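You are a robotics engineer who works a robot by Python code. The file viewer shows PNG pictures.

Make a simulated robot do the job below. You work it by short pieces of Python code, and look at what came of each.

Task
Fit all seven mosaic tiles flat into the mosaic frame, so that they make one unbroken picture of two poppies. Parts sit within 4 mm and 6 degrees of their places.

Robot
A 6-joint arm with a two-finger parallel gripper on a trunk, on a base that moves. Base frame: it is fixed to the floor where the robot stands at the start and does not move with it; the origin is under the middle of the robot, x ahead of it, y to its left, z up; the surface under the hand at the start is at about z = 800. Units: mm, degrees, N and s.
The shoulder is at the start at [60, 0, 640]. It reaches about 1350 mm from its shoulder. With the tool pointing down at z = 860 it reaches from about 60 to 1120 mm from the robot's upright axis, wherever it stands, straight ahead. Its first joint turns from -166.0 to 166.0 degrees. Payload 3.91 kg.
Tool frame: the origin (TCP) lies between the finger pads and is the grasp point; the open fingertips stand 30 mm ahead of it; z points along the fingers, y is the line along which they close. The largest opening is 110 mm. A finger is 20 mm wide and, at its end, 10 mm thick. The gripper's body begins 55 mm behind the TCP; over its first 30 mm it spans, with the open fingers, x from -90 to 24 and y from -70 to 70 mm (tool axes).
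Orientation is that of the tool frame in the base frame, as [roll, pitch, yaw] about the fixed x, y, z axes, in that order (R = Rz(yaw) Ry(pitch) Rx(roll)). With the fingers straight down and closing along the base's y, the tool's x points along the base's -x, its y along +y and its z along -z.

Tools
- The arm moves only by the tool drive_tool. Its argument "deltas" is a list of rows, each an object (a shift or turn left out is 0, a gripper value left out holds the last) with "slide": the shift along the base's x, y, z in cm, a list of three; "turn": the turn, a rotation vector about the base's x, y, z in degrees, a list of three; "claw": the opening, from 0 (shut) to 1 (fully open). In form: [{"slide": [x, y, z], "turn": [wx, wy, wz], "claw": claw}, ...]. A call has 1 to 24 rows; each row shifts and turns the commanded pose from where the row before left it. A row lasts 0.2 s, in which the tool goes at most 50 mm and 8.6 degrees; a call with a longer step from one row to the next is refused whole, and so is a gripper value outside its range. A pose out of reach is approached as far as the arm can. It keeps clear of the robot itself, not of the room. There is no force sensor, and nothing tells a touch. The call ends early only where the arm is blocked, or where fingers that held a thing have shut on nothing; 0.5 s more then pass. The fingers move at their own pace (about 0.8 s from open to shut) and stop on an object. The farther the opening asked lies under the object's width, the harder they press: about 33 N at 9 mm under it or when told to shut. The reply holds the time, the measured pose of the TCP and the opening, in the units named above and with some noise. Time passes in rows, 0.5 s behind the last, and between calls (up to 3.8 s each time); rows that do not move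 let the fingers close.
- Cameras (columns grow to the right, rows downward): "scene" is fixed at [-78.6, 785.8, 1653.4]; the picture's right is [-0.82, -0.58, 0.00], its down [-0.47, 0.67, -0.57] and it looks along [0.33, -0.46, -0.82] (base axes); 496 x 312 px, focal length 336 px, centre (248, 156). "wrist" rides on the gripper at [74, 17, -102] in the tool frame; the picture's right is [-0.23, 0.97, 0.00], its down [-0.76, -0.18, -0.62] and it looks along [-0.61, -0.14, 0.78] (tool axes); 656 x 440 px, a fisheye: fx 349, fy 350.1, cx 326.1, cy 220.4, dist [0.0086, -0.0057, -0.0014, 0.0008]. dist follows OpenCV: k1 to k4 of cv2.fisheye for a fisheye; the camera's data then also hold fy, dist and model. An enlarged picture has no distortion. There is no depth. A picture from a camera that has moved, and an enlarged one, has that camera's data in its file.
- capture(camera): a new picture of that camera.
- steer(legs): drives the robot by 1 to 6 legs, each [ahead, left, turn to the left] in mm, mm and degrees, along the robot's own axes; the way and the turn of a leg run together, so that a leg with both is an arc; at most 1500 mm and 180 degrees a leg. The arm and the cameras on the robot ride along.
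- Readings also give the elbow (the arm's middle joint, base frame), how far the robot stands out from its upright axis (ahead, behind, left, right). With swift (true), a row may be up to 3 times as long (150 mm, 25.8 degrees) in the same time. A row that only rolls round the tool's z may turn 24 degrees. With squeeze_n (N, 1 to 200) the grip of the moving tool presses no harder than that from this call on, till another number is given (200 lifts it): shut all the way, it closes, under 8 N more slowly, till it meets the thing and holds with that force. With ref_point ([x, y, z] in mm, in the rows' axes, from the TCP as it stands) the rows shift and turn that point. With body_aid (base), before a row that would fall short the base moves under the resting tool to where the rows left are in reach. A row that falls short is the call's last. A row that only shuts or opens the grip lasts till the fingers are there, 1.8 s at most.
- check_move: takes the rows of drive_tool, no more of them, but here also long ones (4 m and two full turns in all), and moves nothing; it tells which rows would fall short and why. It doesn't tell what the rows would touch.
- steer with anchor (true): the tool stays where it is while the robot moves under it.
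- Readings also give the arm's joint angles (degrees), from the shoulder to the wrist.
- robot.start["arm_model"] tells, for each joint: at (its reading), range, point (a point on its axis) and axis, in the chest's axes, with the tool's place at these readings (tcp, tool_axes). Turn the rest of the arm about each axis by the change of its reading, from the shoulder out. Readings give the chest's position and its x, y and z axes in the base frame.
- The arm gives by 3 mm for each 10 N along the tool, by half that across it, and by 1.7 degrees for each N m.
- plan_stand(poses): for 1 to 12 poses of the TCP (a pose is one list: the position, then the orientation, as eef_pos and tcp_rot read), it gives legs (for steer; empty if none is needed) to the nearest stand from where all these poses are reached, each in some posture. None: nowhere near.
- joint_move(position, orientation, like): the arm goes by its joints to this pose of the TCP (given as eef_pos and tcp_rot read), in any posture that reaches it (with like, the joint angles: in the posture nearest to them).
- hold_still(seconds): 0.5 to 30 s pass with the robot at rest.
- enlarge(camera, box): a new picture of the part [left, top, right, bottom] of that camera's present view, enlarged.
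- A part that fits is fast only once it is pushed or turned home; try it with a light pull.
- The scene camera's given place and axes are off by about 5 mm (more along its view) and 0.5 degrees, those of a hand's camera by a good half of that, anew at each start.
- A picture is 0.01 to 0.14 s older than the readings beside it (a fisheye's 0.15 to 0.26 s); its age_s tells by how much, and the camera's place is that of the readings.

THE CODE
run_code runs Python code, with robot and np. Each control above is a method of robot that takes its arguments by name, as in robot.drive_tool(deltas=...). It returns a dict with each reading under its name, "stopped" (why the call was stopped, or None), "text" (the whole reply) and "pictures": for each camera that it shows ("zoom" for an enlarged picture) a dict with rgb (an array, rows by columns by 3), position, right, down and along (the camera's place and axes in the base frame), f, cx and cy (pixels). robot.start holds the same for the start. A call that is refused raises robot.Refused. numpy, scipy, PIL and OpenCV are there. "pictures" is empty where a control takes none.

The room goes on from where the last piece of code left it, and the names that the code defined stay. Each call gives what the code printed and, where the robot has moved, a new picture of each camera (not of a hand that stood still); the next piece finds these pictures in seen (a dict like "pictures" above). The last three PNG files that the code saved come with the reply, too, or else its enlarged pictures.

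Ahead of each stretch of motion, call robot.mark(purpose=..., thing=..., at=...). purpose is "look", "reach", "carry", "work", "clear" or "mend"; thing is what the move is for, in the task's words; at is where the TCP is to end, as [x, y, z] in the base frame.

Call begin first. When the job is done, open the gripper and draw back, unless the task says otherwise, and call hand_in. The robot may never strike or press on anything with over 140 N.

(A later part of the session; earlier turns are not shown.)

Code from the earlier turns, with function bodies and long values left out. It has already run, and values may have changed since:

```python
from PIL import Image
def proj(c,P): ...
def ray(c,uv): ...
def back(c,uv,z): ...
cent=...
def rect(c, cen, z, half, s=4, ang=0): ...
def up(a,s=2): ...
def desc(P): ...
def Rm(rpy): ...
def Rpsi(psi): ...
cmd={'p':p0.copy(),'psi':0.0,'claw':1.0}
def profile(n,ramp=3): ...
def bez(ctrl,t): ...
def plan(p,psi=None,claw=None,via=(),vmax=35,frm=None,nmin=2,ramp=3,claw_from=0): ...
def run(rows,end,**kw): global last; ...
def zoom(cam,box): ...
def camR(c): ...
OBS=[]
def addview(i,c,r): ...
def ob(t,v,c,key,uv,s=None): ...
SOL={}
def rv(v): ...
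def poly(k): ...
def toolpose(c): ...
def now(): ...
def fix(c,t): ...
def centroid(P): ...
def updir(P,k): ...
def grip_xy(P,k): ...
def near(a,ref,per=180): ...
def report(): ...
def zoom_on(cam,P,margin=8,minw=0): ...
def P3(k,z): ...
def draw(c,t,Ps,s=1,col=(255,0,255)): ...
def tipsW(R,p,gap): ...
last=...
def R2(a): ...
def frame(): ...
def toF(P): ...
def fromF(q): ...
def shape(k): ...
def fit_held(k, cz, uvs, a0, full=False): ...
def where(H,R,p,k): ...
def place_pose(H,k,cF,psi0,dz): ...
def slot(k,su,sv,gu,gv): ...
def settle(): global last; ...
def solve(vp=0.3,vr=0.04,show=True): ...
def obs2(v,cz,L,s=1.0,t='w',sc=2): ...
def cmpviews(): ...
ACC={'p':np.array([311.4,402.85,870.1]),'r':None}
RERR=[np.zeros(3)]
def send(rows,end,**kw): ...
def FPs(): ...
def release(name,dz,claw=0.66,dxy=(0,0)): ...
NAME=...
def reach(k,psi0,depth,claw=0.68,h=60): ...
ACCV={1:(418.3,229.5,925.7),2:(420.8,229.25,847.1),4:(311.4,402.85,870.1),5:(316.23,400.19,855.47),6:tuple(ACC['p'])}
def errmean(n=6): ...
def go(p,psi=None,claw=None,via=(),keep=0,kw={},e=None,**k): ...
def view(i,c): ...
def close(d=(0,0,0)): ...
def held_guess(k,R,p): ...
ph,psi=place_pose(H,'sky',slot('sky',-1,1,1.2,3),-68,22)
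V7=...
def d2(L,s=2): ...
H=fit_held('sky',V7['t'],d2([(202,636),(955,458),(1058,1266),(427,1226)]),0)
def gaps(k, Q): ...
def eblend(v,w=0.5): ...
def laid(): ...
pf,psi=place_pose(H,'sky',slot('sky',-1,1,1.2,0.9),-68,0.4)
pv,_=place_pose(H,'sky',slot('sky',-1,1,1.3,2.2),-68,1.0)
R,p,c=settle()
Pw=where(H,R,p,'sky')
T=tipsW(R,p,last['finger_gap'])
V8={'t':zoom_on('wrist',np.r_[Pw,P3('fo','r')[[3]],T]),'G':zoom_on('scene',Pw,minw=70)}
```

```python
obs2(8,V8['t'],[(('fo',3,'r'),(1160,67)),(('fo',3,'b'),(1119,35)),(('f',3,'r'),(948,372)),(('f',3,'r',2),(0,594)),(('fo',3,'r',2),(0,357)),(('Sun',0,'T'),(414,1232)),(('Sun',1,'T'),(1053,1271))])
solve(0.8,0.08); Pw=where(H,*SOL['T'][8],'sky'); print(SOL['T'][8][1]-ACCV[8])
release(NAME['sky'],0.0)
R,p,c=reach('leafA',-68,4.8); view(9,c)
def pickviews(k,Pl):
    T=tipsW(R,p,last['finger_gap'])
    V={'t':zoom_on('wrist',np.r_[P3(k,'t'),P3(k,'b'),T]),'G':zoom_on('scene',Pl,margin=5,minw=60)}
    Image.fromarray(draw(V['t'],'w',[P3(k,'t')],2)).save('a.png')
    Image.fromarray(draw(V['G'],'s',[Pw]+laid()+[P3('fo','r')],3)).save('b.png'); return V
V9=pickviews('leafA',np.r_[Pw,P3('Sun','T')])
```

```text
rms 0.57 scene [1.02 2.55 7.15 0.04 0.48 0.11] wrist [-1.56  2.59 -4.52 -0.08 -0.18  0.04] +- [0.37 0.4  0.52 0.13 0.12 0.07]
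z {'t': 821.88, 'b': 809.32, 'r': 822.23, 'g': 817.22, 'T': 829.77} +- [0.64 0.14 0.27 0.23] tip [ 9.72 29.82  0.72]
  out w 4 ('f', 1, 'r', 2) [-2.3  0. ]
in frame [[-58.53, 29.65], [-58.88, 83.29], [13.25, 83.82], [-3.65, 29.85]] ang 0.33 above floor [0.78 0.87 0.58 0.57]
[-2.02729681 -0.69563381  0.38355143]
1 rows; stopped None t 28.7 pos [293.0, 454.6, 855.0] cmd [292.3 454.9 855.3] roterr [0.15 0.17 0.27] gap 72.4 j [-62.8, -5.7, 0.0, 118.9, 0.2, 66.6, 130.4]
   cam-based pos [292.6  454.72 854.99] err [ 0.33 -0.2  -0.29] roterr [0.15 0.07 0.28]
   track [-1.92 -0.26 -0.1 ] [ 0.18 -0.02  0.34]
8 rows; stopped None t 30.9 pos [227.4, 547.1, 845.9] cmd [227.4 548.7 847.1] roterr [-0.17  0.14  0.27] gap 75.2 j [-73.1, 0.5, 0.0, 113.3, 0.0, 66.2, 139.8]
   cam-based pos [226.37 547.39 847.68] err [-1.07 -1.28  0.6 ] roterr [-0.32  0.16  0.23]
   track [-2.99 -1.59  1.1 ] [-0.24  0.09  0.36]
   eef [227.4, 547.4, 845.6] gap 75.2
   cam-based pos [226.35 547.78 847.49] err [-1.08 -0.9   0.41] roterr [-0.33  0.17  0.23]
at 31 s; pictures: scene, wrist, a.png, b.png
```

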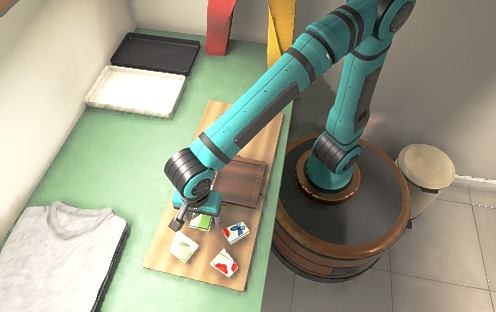

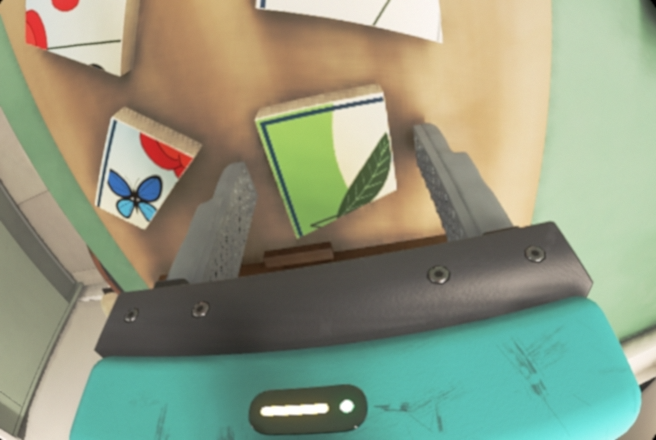

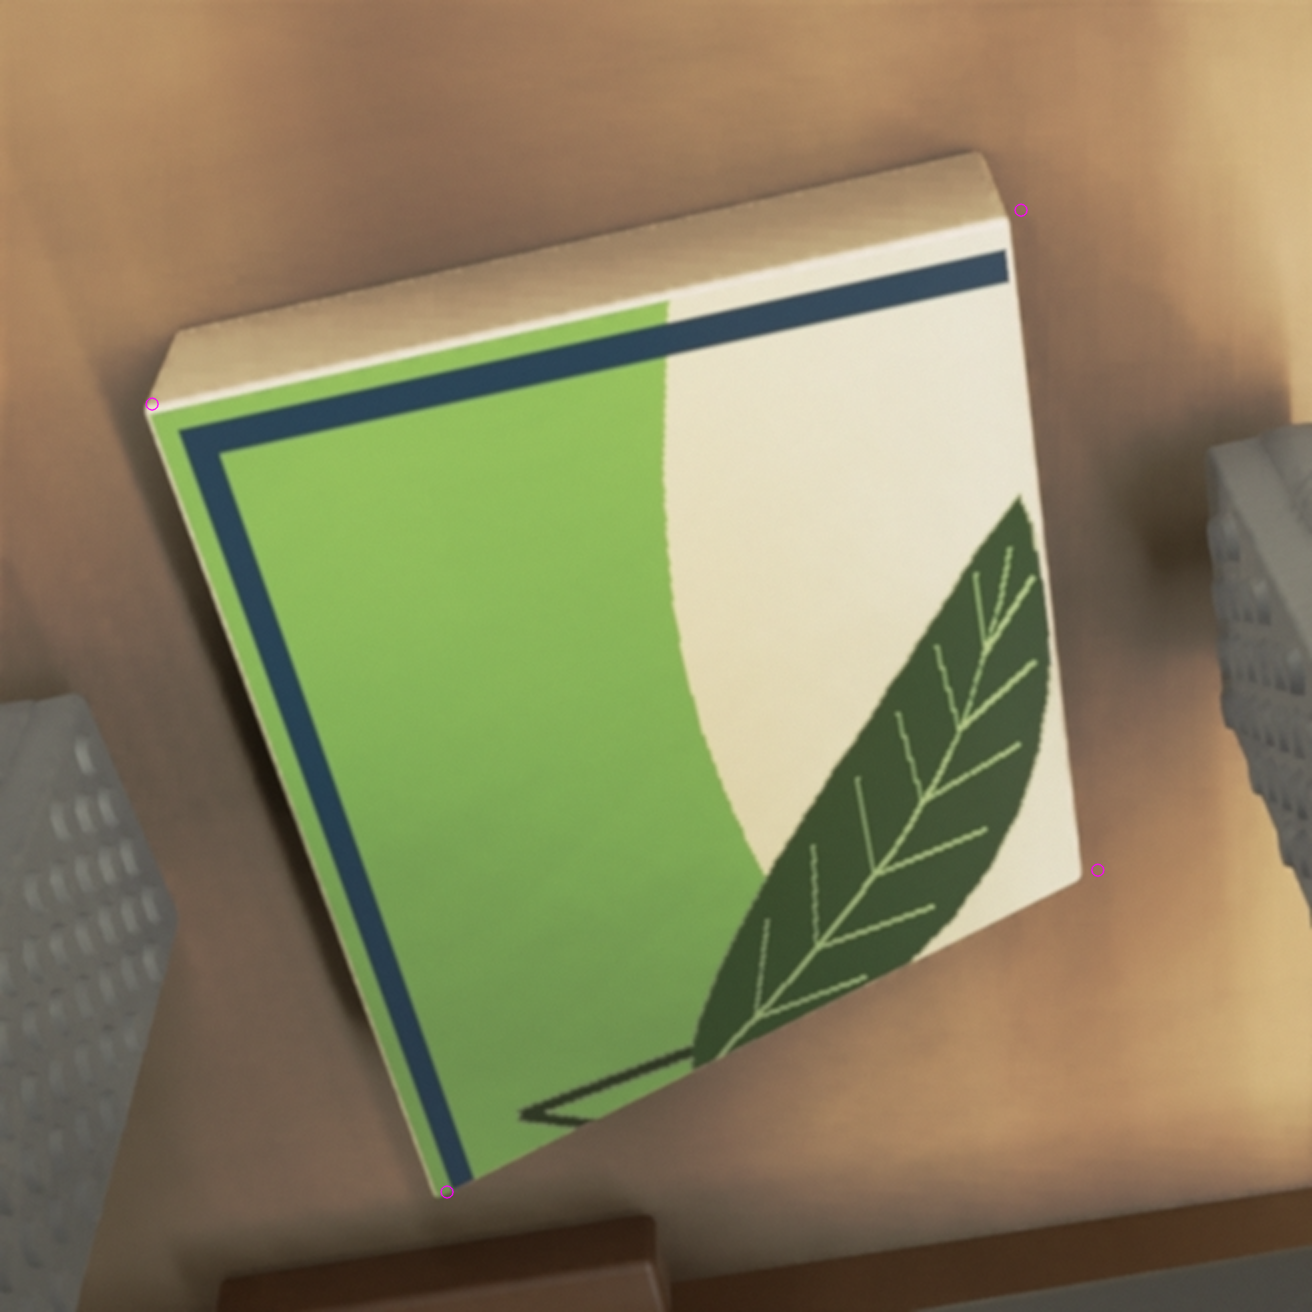

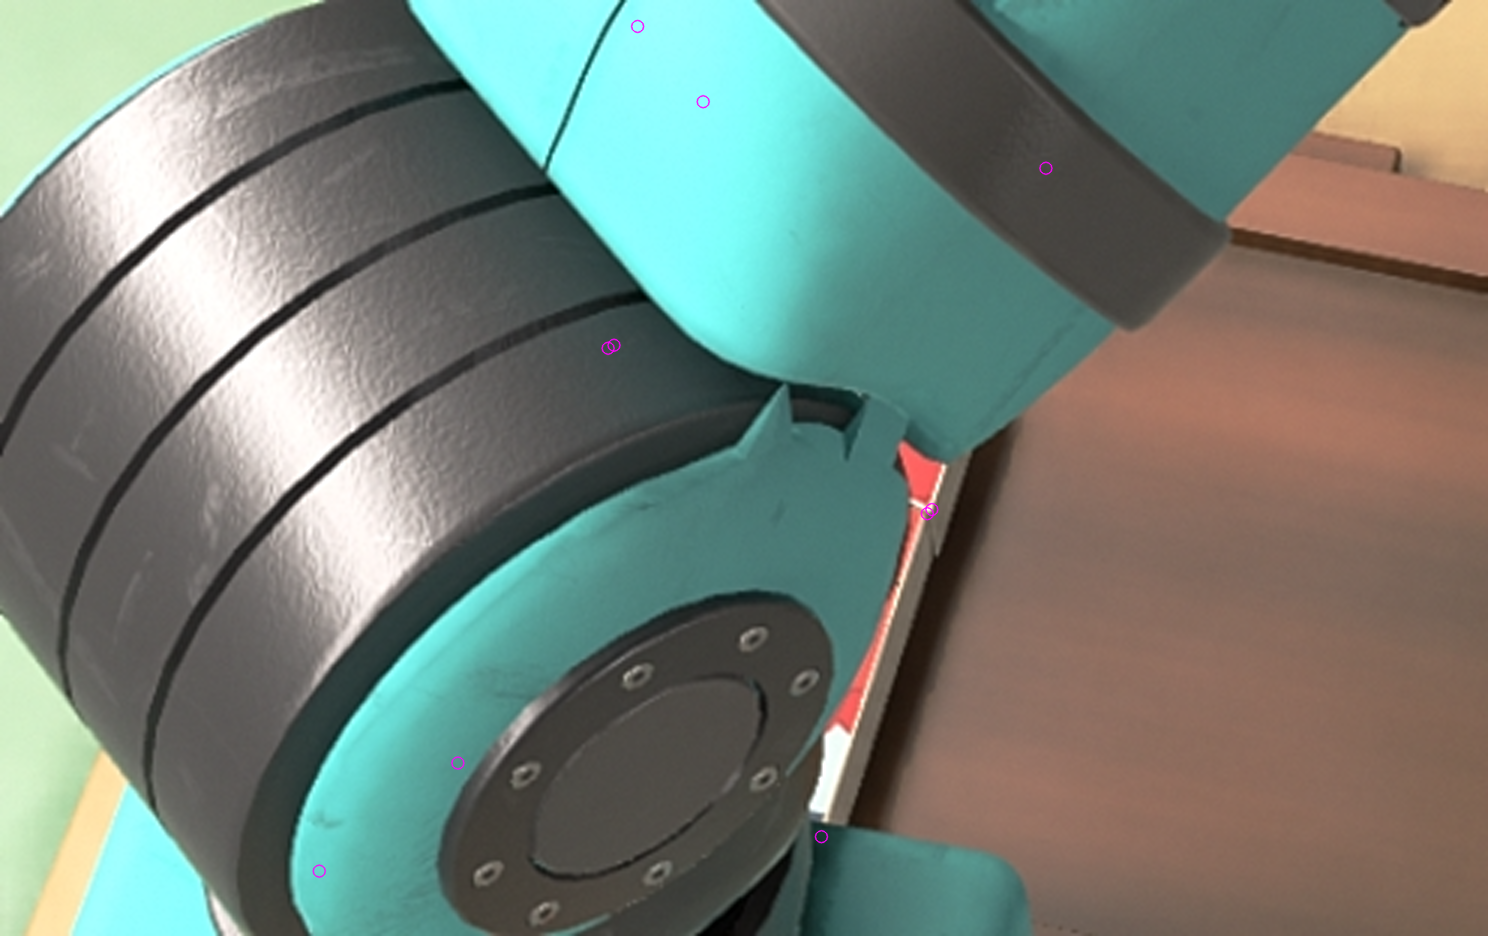

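```python
for i in range(4): SOL['xy'][('Sky',i)]=Pw[i,:2]
obs2(9,V9['t'],[(('leafA',0,'t'),(1083,878)),(('leafA',1,'t'),(435,1198)),(('leafA',2,'t'),(144,408)),(('leafA',3,'t'),(1009,214)),(('leafA',2,'b'),(178,331)),(('leafA',3,'b'),(982,150))])
solve(0.8,0.08)
R,p=SOL['T'][9]; print('depth',SOL['z']['t']-tipsW(R,p,75)[:,2], grip_xy(poly('leafA'),'leafA')-p[:2],p-ACCV[9])
V9['fly']=zoom_on('wrist',np.r_[P3('fly','t'),P3('fly','b')]); V9['mid']=zoom_on('wrist',np.r_[P3('mid','t')[:2],P3('mid','b')[:2]]); V9['leafB']=zoom_on('wrist',np.r_[P3('leafB','t')[:2]])
for k,f in (('fly','a'),('mid','b'),('leafB','c')): Image.fromarray(draw(V9[k],'w',[P3(k,'t')],2)).save(f+'.png')
```

```text
rms 0.57 scene [1.06 2.65 7.23 0.05 0.49 0.1 ] wrist [-1.61  2.67 -4.53 -0.05 -0.16  0.02] +- [0.36 0.39 0.51 0.12 0.12 0.07]
z {'t': 821.99, 'b': 809.4, 'r': 822.29, 'g': 817.27, 'T': 829.86} +- [0.6  0.14 0.26 0.23] tip [ 9.73 29.82  0.72]
  out w 4 ('f', 1, 'r', 2) [-2.3  0. ]
depth [4.72375804 4.34597707 4.64862983 4.27084886] [0.35814357 0.51778222] [-2.44498447 -0.92126073  0.73144522]
at 31 s; pictures: a.png, b.png, c.png
```

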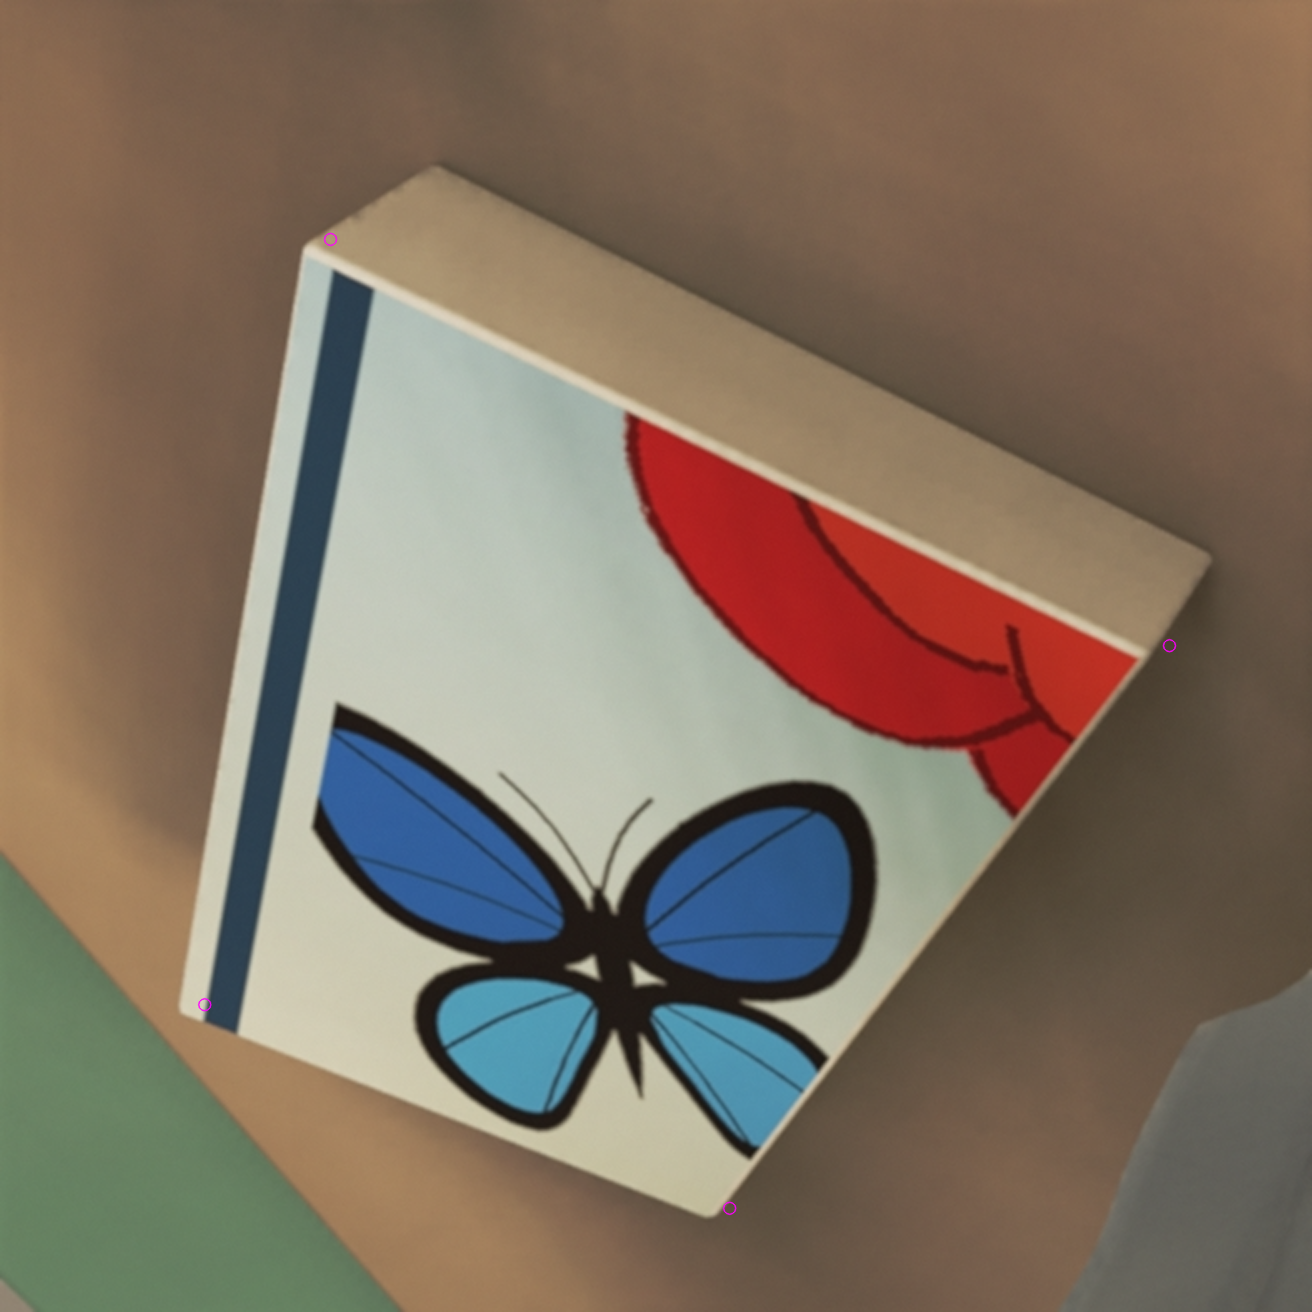

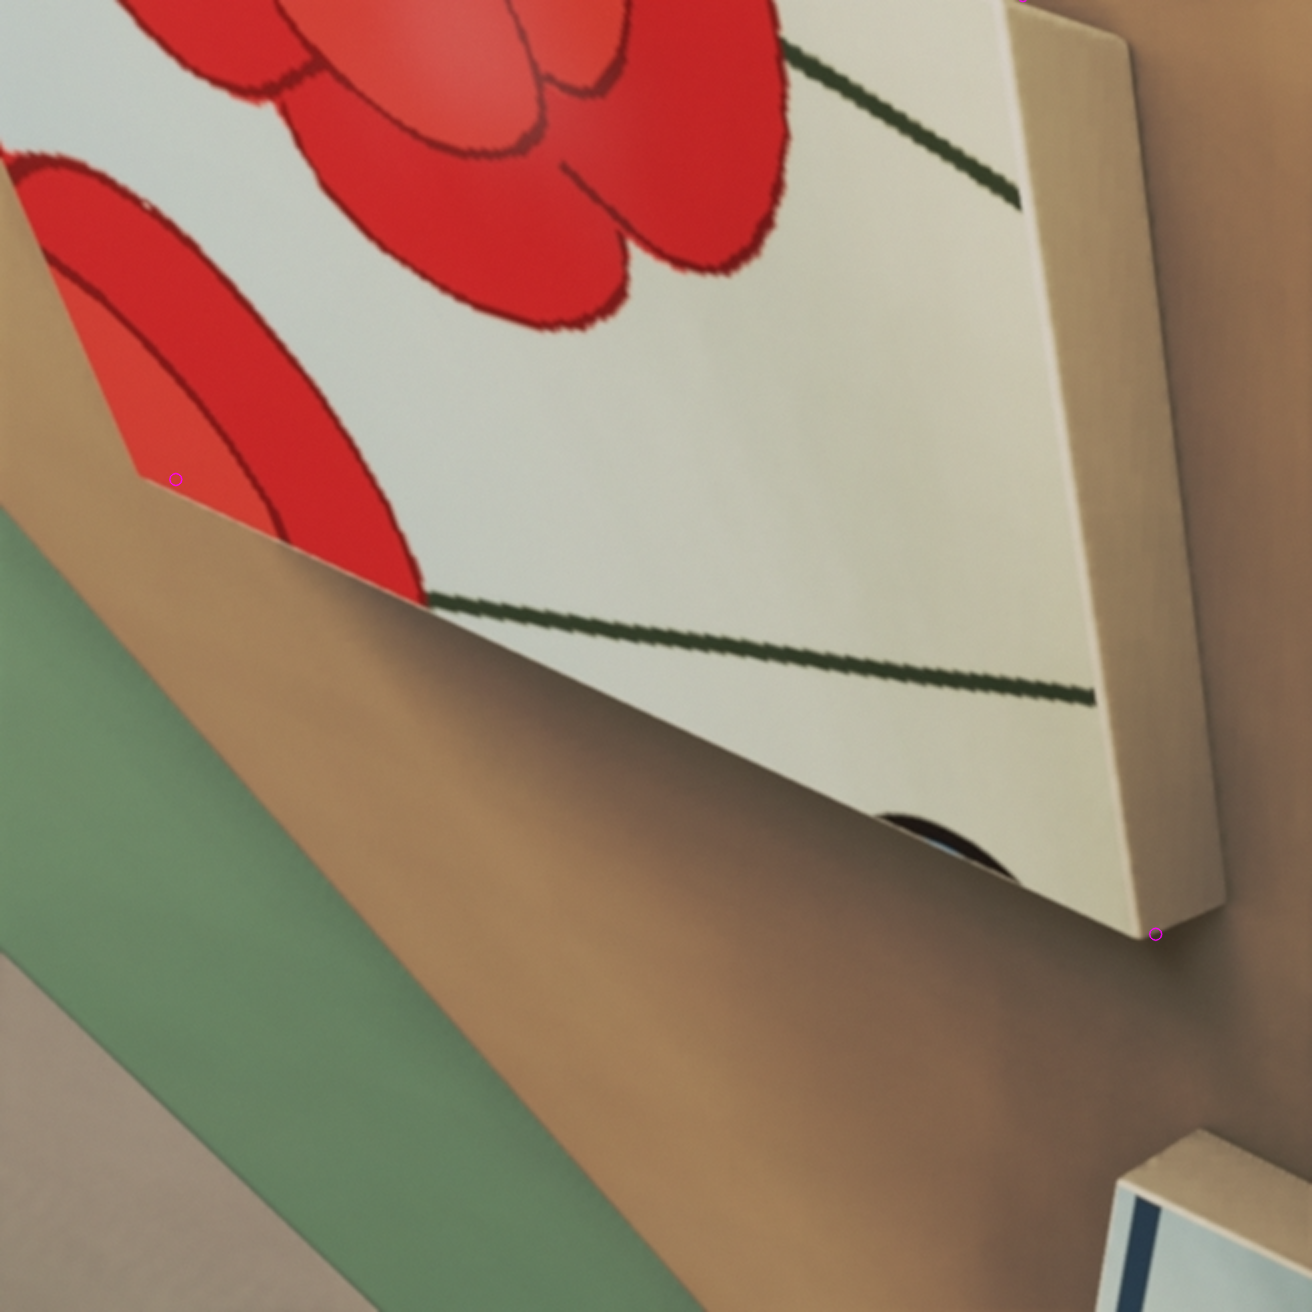

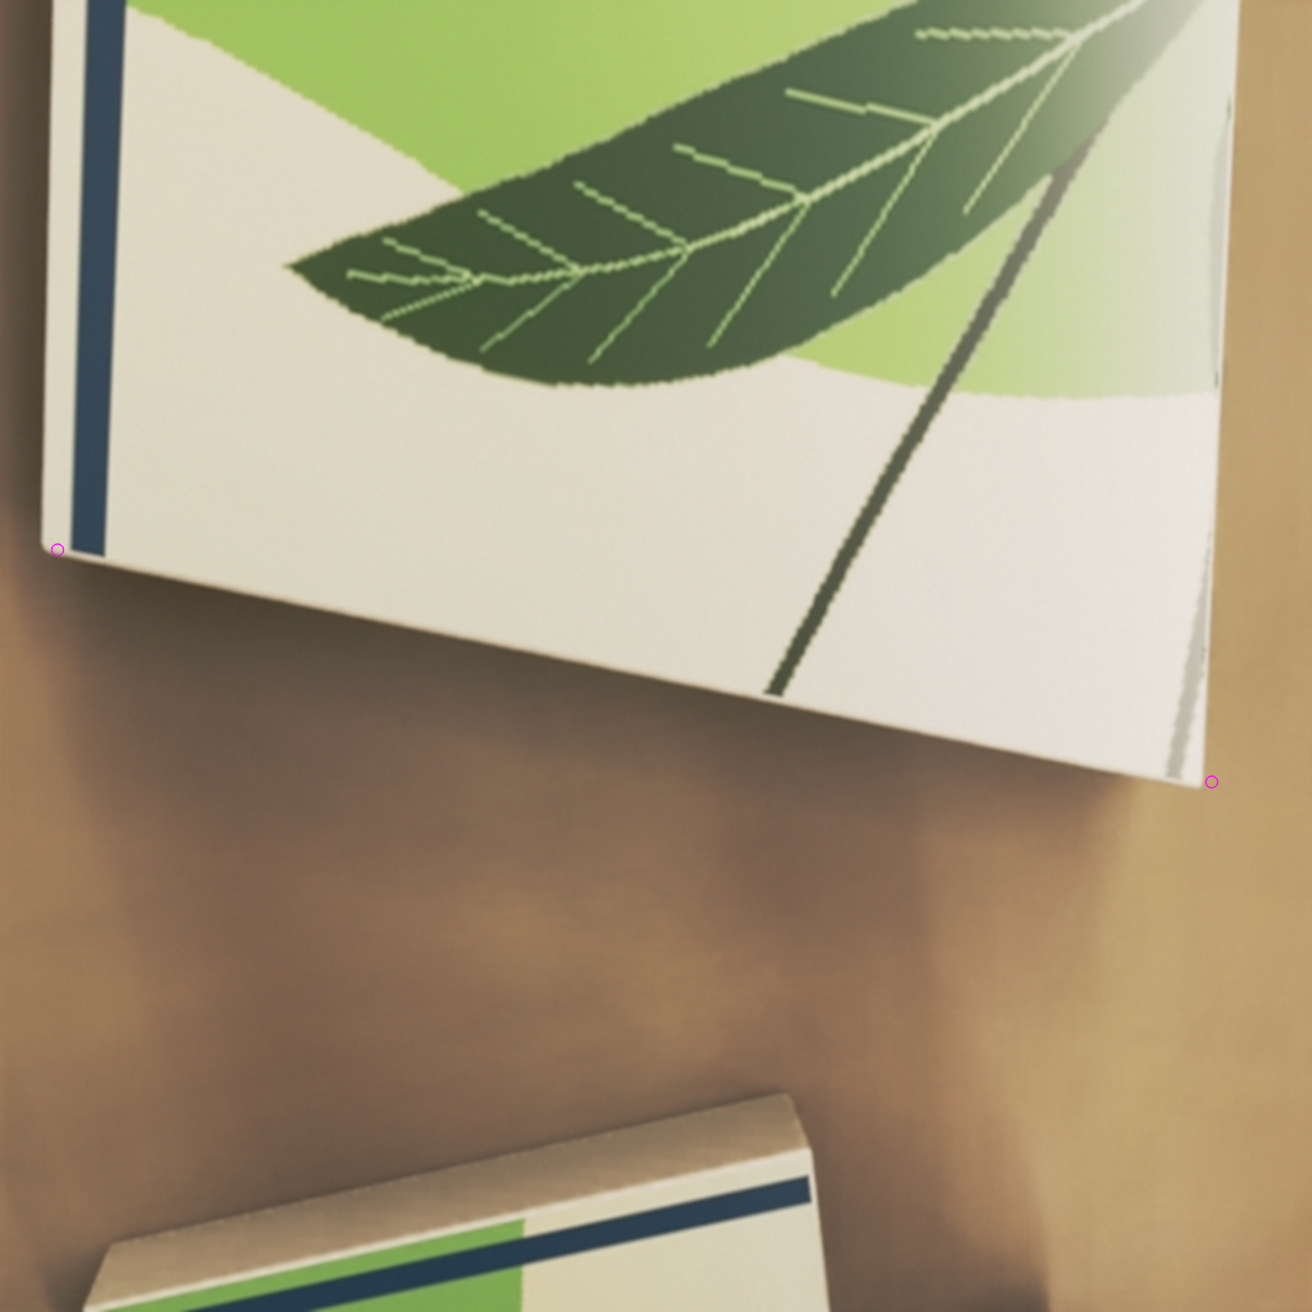

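```python
obs2(9,V9['fly'],[(('fly',0,'t'),(1150,652)),(('fly',1,'t'),(712,1221)),(('fly',2,'t'),(178,1011)),(('fly',3,'t'),(304,241)),(('fly',3,'b'),(437,163)),(('fly',0,'b'),(1214,555))],1.2)
obs2(9,V9['mid'],[(('mid',0,'t'),(1141,941)),(('mid',1,'t'),(138,477)),(('mid',0,'b'),(1226,902)),(('mid',3,'b'),(1128,40)),(('mid',0,'t',3),(1005,2)),(('mid',1,'t',2),(0,155))],1.5)
obs2(9,V9['leafB'],[(('leafB',0,'t'),(1203,789)),(('leafB',1,'t'),(41,552)),(('leafB',1,'t',2),(52,0)),(('leafB',0,'t',3),(1241,0))],1.2)
solve(0.8,0.08)
R,p=SOL['T'][9]; H=held_guess('leafA',R,p); print(H.round(2))
close()
assert 51<last['finger_gap']<56
pf,psi=place_pose(H,'leafA',slot('leafA',-1,-1,0.7,0.7),-68,0)
ph,psi=place_pose(H,'leafA',slot('leafA',-1,-1,4.5,4.5),-68,3)
robot.mark(purpose='carry',thing=NAME['leafA'],at=pf.tolist())
rows,_=plan(ph,psi,via=[cmd['p']+[0,0,60],ph+[0,0,55]],vmax=25,ramp=4); print(np.cumsum([r['slide'] for r in rows][::-1],0).round(2)[:5]*10)
go(ph,psi,via=[cmd['p']+[0,0,60],ph+[0,0,55]],vmax=25,ramp=4); R,p,c=settle(); view(10,c); Pw=where(H,R,p,'leafA')
def placeviews(i,j=None):
    T=tipsW(R,p,last['finger_gap'])
    V={'t':zoom_on('wrist',np.r_[Pw,P3('fo','r')[[i]],T]),'G':zoom_on('scene',Pw,minw=70)}
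    Image.fromarray(draw(V['t'],'w',[Pw]+laid()+FPs(),2)).save('a.png')
    Image.fromarray(draw(V['G'],'s',[Pw]+FPs(),2)).save('b.png')
    if j is not None:
        V['l']=zoom_on('wrist',j,minw=80); Image.fromarray(draw(V['l'],'w',laid()+FPs(),2)).save('c.png')
    return V
V10=placeviews(2,np.r_[P3('Sky','T'),P3('fo','r')[[3]]])
```

```text
rms 0.59 scene [1.85 2.67 7.22 0.05 0.44 0.1 ] wrist [-2.01  2.54 -4.55 -0.11 -0.03  0.07] +- [0.3  0.34 0.51 0.1  0.1  0.06]
z {'t': 822.04, 'b': 809.43, 'r': 822.31, 'g': 817.31, 'T': 829.92} +- [0.59 0.12 0.26 0.23] tip [ 9.73 29.82  0.71]
  out s 0 ('leafA', 2, 't') [-1.9 -0.2]
  out w 4 ('f', 1, 'r', 2) [-2.4  0. ]
[[-17.94  26.3   24.78]
 [-36.88 -26.86  25.06]
 [ 29.52 -26.17  24.76]
 [ 29.05  26.73  24.56]]
1 rows; stopped None t 32.7 pos [227.1, 547.1, 846.2] cmd [227.4 548.7 847.1] roterr [-0.09 -0.04  0.17] gap 52.3 j [-73.2, 0.5, 0.0, 113.4, -0.1, 66.2, 139.9]
   cam-based pos [226.76 547.22 848.18] err [-0.67 -1.45  1.11] roterr [-0.3   0.02  0.18]
   track [-2.6  -1.76  1.61] [-0.22 -0.06  0.31]
[[ -0.   -0.2  -3.3]
 [ -0.7  -2.4 -11.9]
 [ -3.  -10.9 -23.2]
 [ -7.6 -27.8 -32.8]
 [-13.3 -48.7 -37.4]]
12 rows; stopped None t 35.4 pos [189.3, 414.1, 857.5] cmd [190.3 413.  857.7] roterr [-0.09 -0.04  0.28] gap 52.3 j [-72.7, -13.3, 0.0, 125.5, -0.1, 67.8, 139.9]
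   cam-based pos [191.37 415.03 857.8 ] err [1.07 1.98 0.08] roterr [-0.14 -0.05  0.37]
   track [-1.1   1.52  0.56] [-0.12 -0.08  0.58]
   eef [189.4, 413.8, 857.7] gap 52.3
   cam-based pos [191.46 414.66 857.97] err [1.16 1.61 0.25] roterr [-0.12 -0.05  0.37]
in frame [[-10.3, -25.2], [9.5, -78.05], [-56.9, -78.44], [-57.3, -25.54]] ang 0.37 above floor [3.31 3.07 3.22 3.41]
Traceback (most recent call last):
  File "code26", line 22, in <module>
    V10=placeviews(2,np.r_[P3('Sky','T'),P3('fo','r')[[3]]])
                           ~~^^^^^^^^^^^
  File "code10", line 35, in P3
    def P3(k,z): P=poly(k); return np.c_[P,np.full(4,SOL['z'][z])]
                   ~~~~^^^
  File "code9", line 65, in poly
    def poly(k): return np.array([SOL['xy'][(k,i)] for i in range(4)])
                                  ~~~~~~~~~^^^^^^^
KeyError: ('Sky', 0)
at 36 s; pictures: scene, wrist
```

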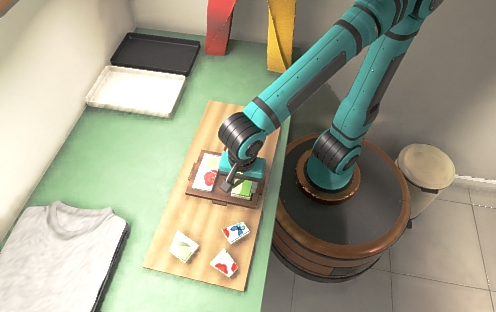

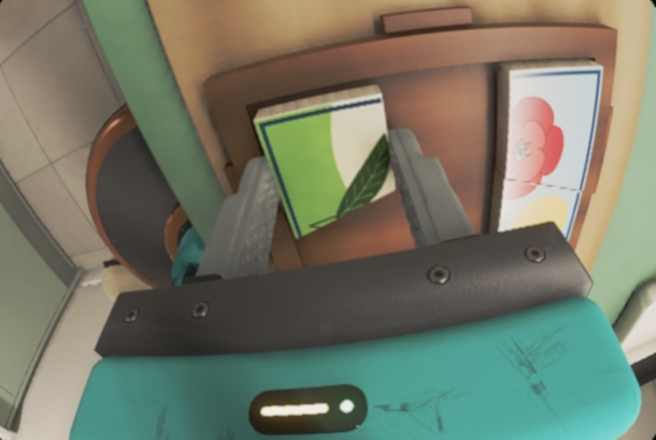

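```python
def setlaid(K,Q):
    for i in range(4): SOL['xy'][(K,i)]=np.array(Q[i][:2])
setlaid('Sky',fromF([[-58.53, 29.65], [-58.88, 83.29], [13.25, 83.82], [-3.65, 29.85]]))
V10=placeviews(2,np.r_[P3('Sky','T'),P3('fo','r')[[3]]])
V10['G']=zoom_on('scene',np.r_[Pw,P3('Sky','T'),P3('Sun','T')],margin=4)
Image.fromarray(draw(V10['G'],'s',[Pw]+laid()+FPs(),3)).save('b.png')
```

```text
at 36 s; pictures: a.png, c.png, b.png
```

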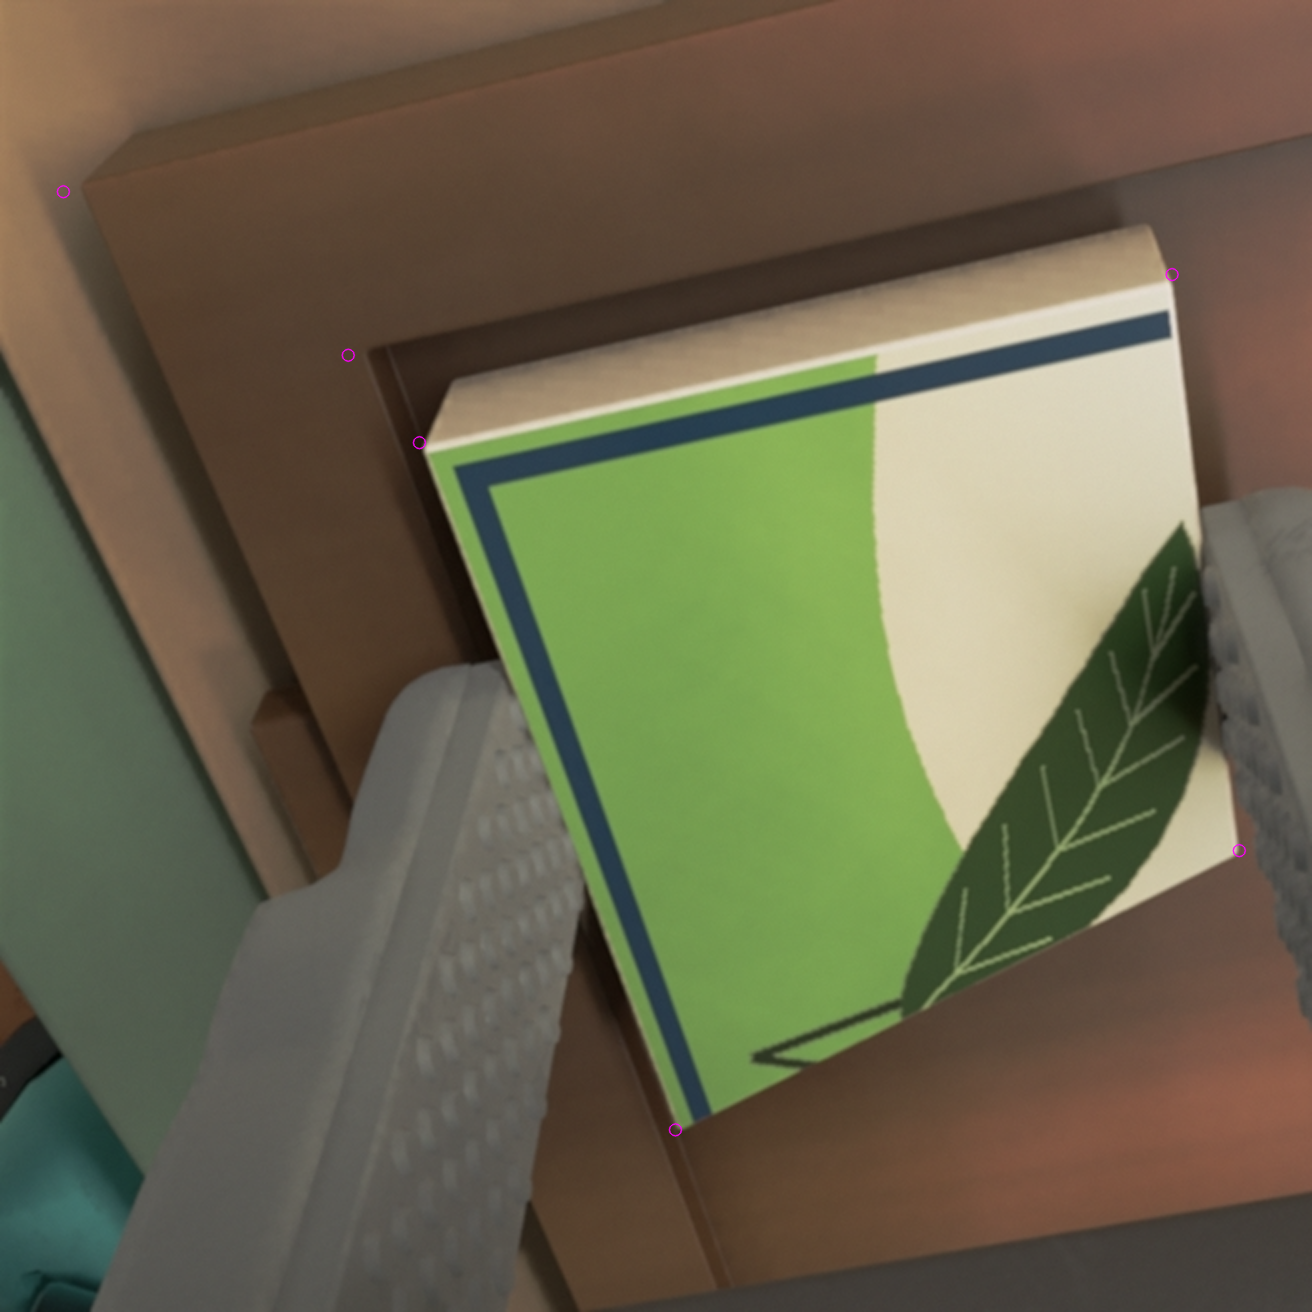

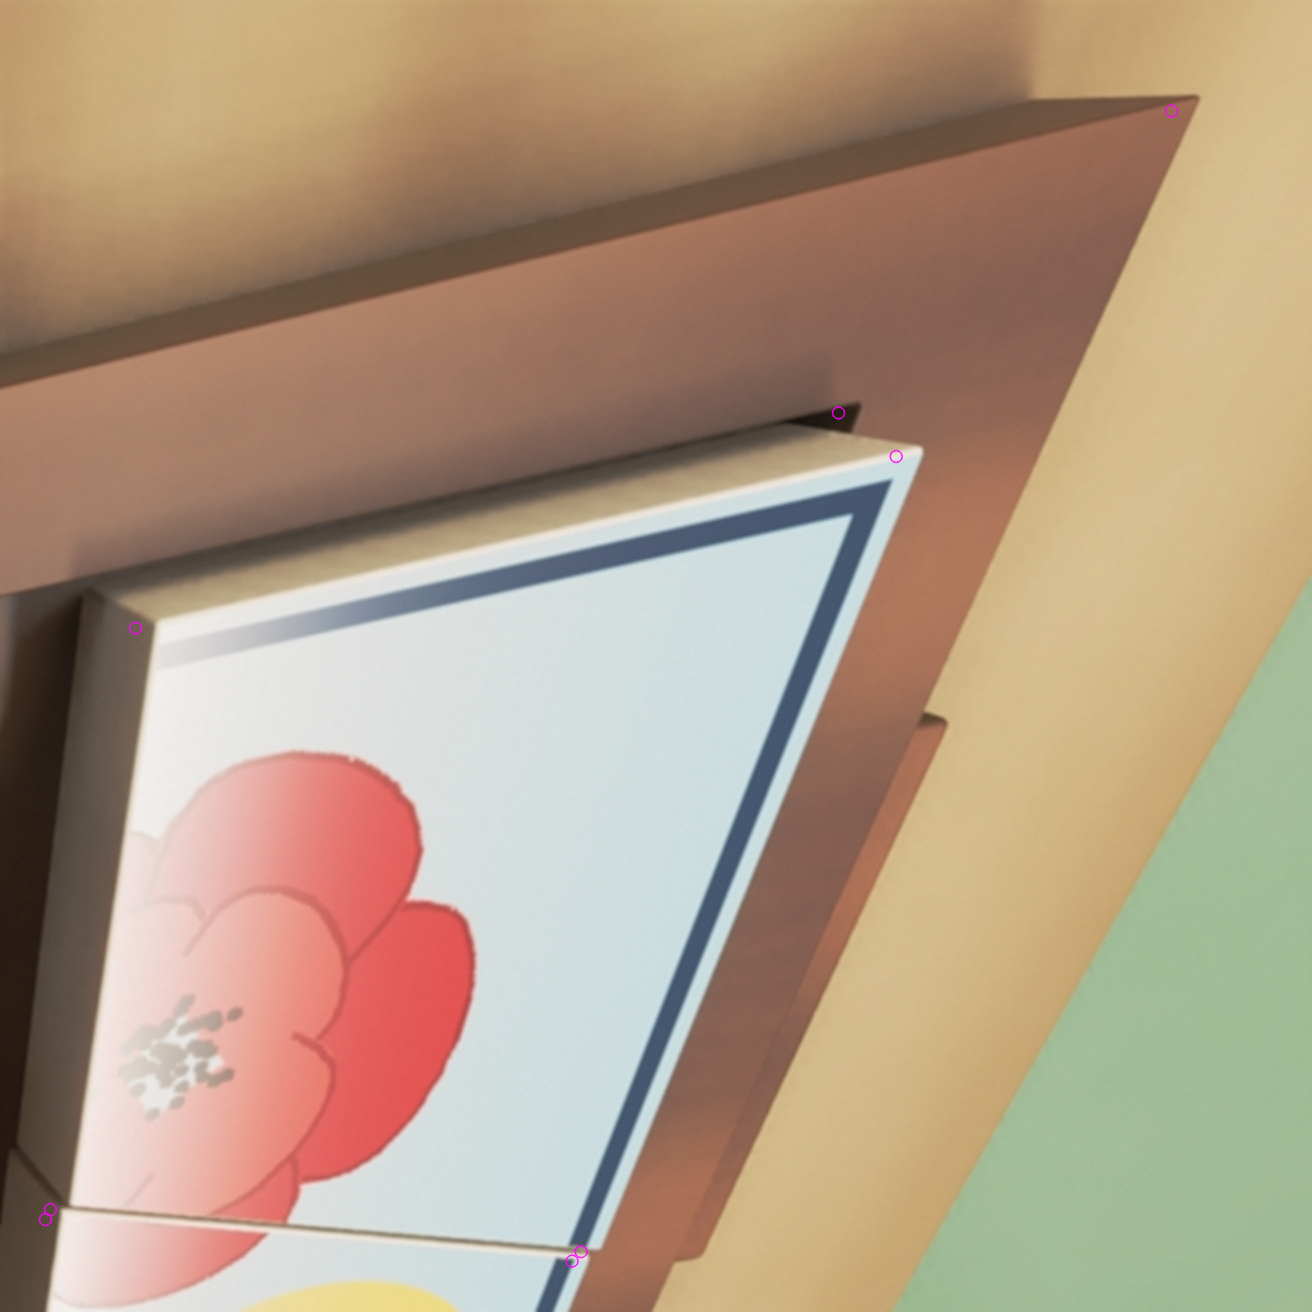

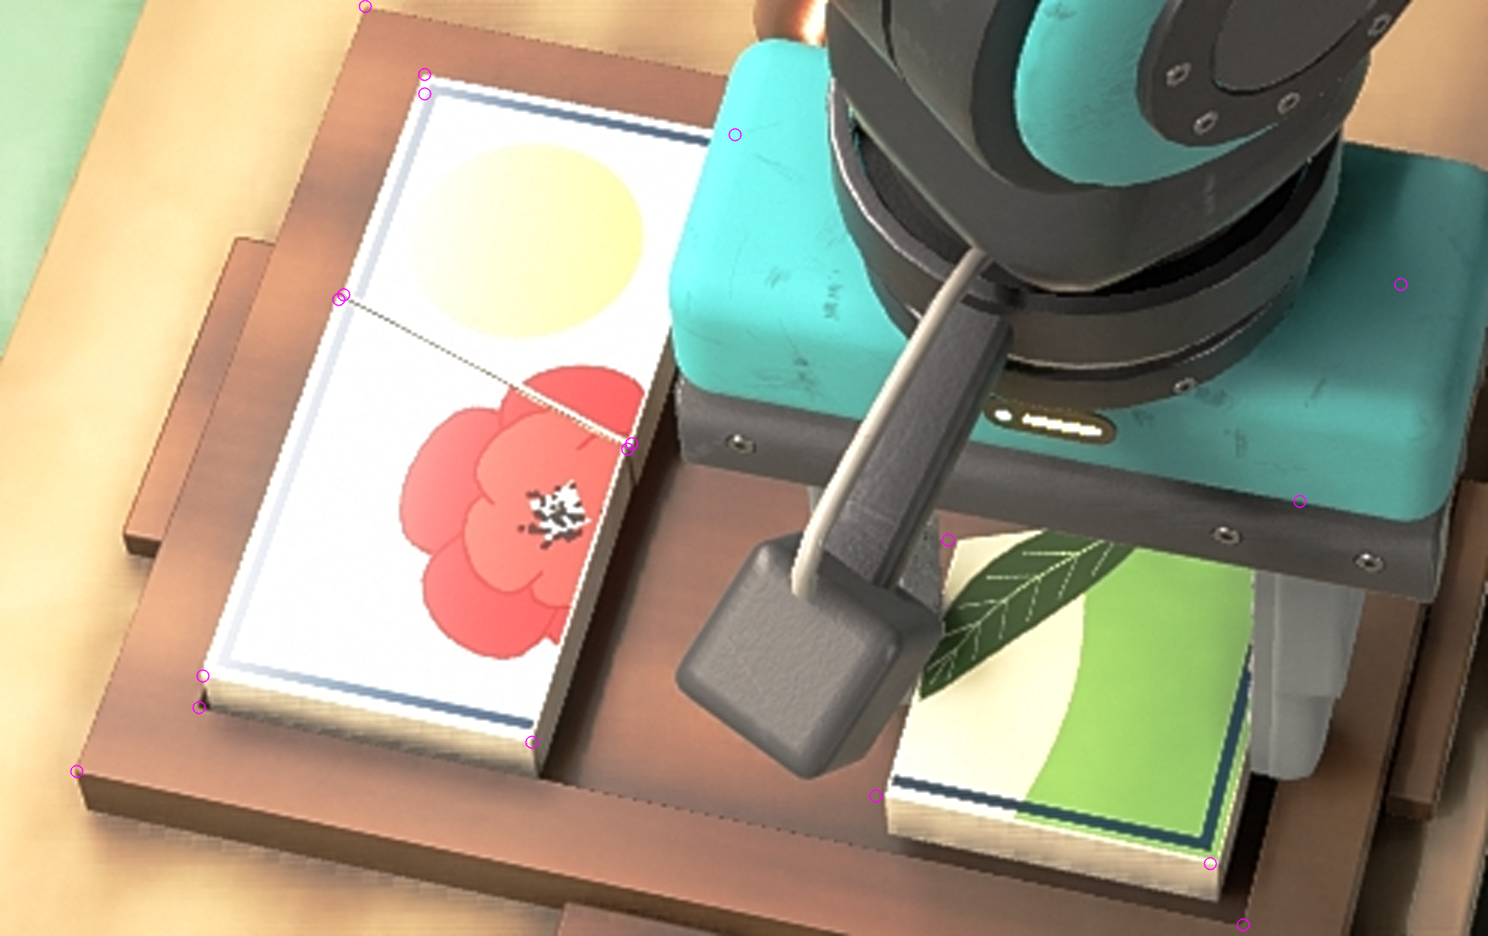

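```python
obs2(10,V10['t'],[(('fo',2,'r'),(81,185)),(('fo',2,'b'),(132,135)),(('f',2,'r'),(366,350)),(('f',2,'r',3),(1311,133)),(('f',2,'r',1),(716,1286)),(('f',2,'g',1),(387,347)),(('f',2,'g',1),(733,1285))],1.2)
obs2(10,V10['l'],[(('fo',3,'r'),(1201,95)),(('fo',3,'b'),(1032,100)),(('f',3,'r'),(862,402)),(('Sky',0,'T'),(156,620)),(('Sky',1,'T'),(924,447)),(('Sky',2,'T'),(602,1249)),(('Sky',3,'T'),(68,1207)),(('Sun',0,'T'),(61,1208)),(('Sun',1,'T'),(591,1252)),(('Sky',3,'g'),(15,1146))],1.2)
obs2(0,V10['G'],[(('Sky',0,'T'),(535,741)),(('Sky',1,'T'),(204,675))],0.7,'s',3)
solve(0.8,0.08)
H=fit_held('leafA',V10['t'],d2([(1240,854),(679,1133),(423,448),(1171,278)]),0)
R,p=SOL['T'][10]; Pw=where(H,R,p,'leafA'); print('BA-acc',p-ACCV[10],errmean())
pf,psi=place_pose(H,'leafA',slot('leafA',-1,-1,0.7,0.7),-68,0.3)
go(pf,psi,vmax=4,ramp=1,e=eblend(10)); R,p,c=settle(); view(11,c); Pw=where(H,R,p,'leafA')
V11=placeviews(2)
```

```text
rms 0.58 scene [0.89 2.27 7.33 0.03 0.49 0.1 ] wrist [-2.    2.45 -4.48 -0.14 -0.04  0.09] +- [0.28 0.33 0.51 0.09 0.09 0.06]
z {'t': 822.06, 'b': 809.46, 'r': 822.31, 'g': 817.33, 'T': 829.93} +- [0.58 0.12 0.22 0.19] tip [ 9.72 29.82  0.69]
  out s 0 ('leafA', 2, 't') [-1.9 -0.2]
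  out w 4 ('f', 1, 'r', 2) [-2.4  0. ]
held leafA [ -0.11   0.01 -25.19  -0.44   0.14  -0.07] res [ 0.1 -0.6 -0.2  0.2 -0.1 -0.   0.1  0.3  0.3 -0.2]
in frame [[-9.49, -26.62], [10.38, -79.44], [-56.02, -79.9], [-56.48, -27.02]] ang 0.43 above floor [2.97 2.91 2.65 2.79]
BA-acc [-2.10601527  0.38266393  0.72022513] [-2.03804672 -0.3517858   0.58413539]
2 rows; stopped None t 36.8 pos [186.0, 415.5, 855.5] cmd [185.3 415.7 855.4] roterr [-0.22  0.02 -0.09] gap 52.3 j [-73.2, -13.1, 0.0, 125.6, -0.1, 67.6, 141.0]
   cam-based pos [188.02 416.86 856.53] err [2.69 1.19 1.11] roterr [-0.26  0.02 -0.22]
   track [0.62 1.21 1.76] [-0.27 -0.02  0.07]
   eef [185.9, 415.6, 855.5] gap 52.3
   cam-based pos [187.92 416.9  856.5 ] err [2.59 1.24 1.08] roterr [-0.23  0.02 -0.21]
in frame [[-12.88, -28.02], [6.4, -81.06], [-60.0, -80.78], [-59.87, -27.9]] ang -0.21 above floor [1.48 1.55 1.23 1.25]
at 37 s; pictures: scene, wrist, a.png, b.png
```

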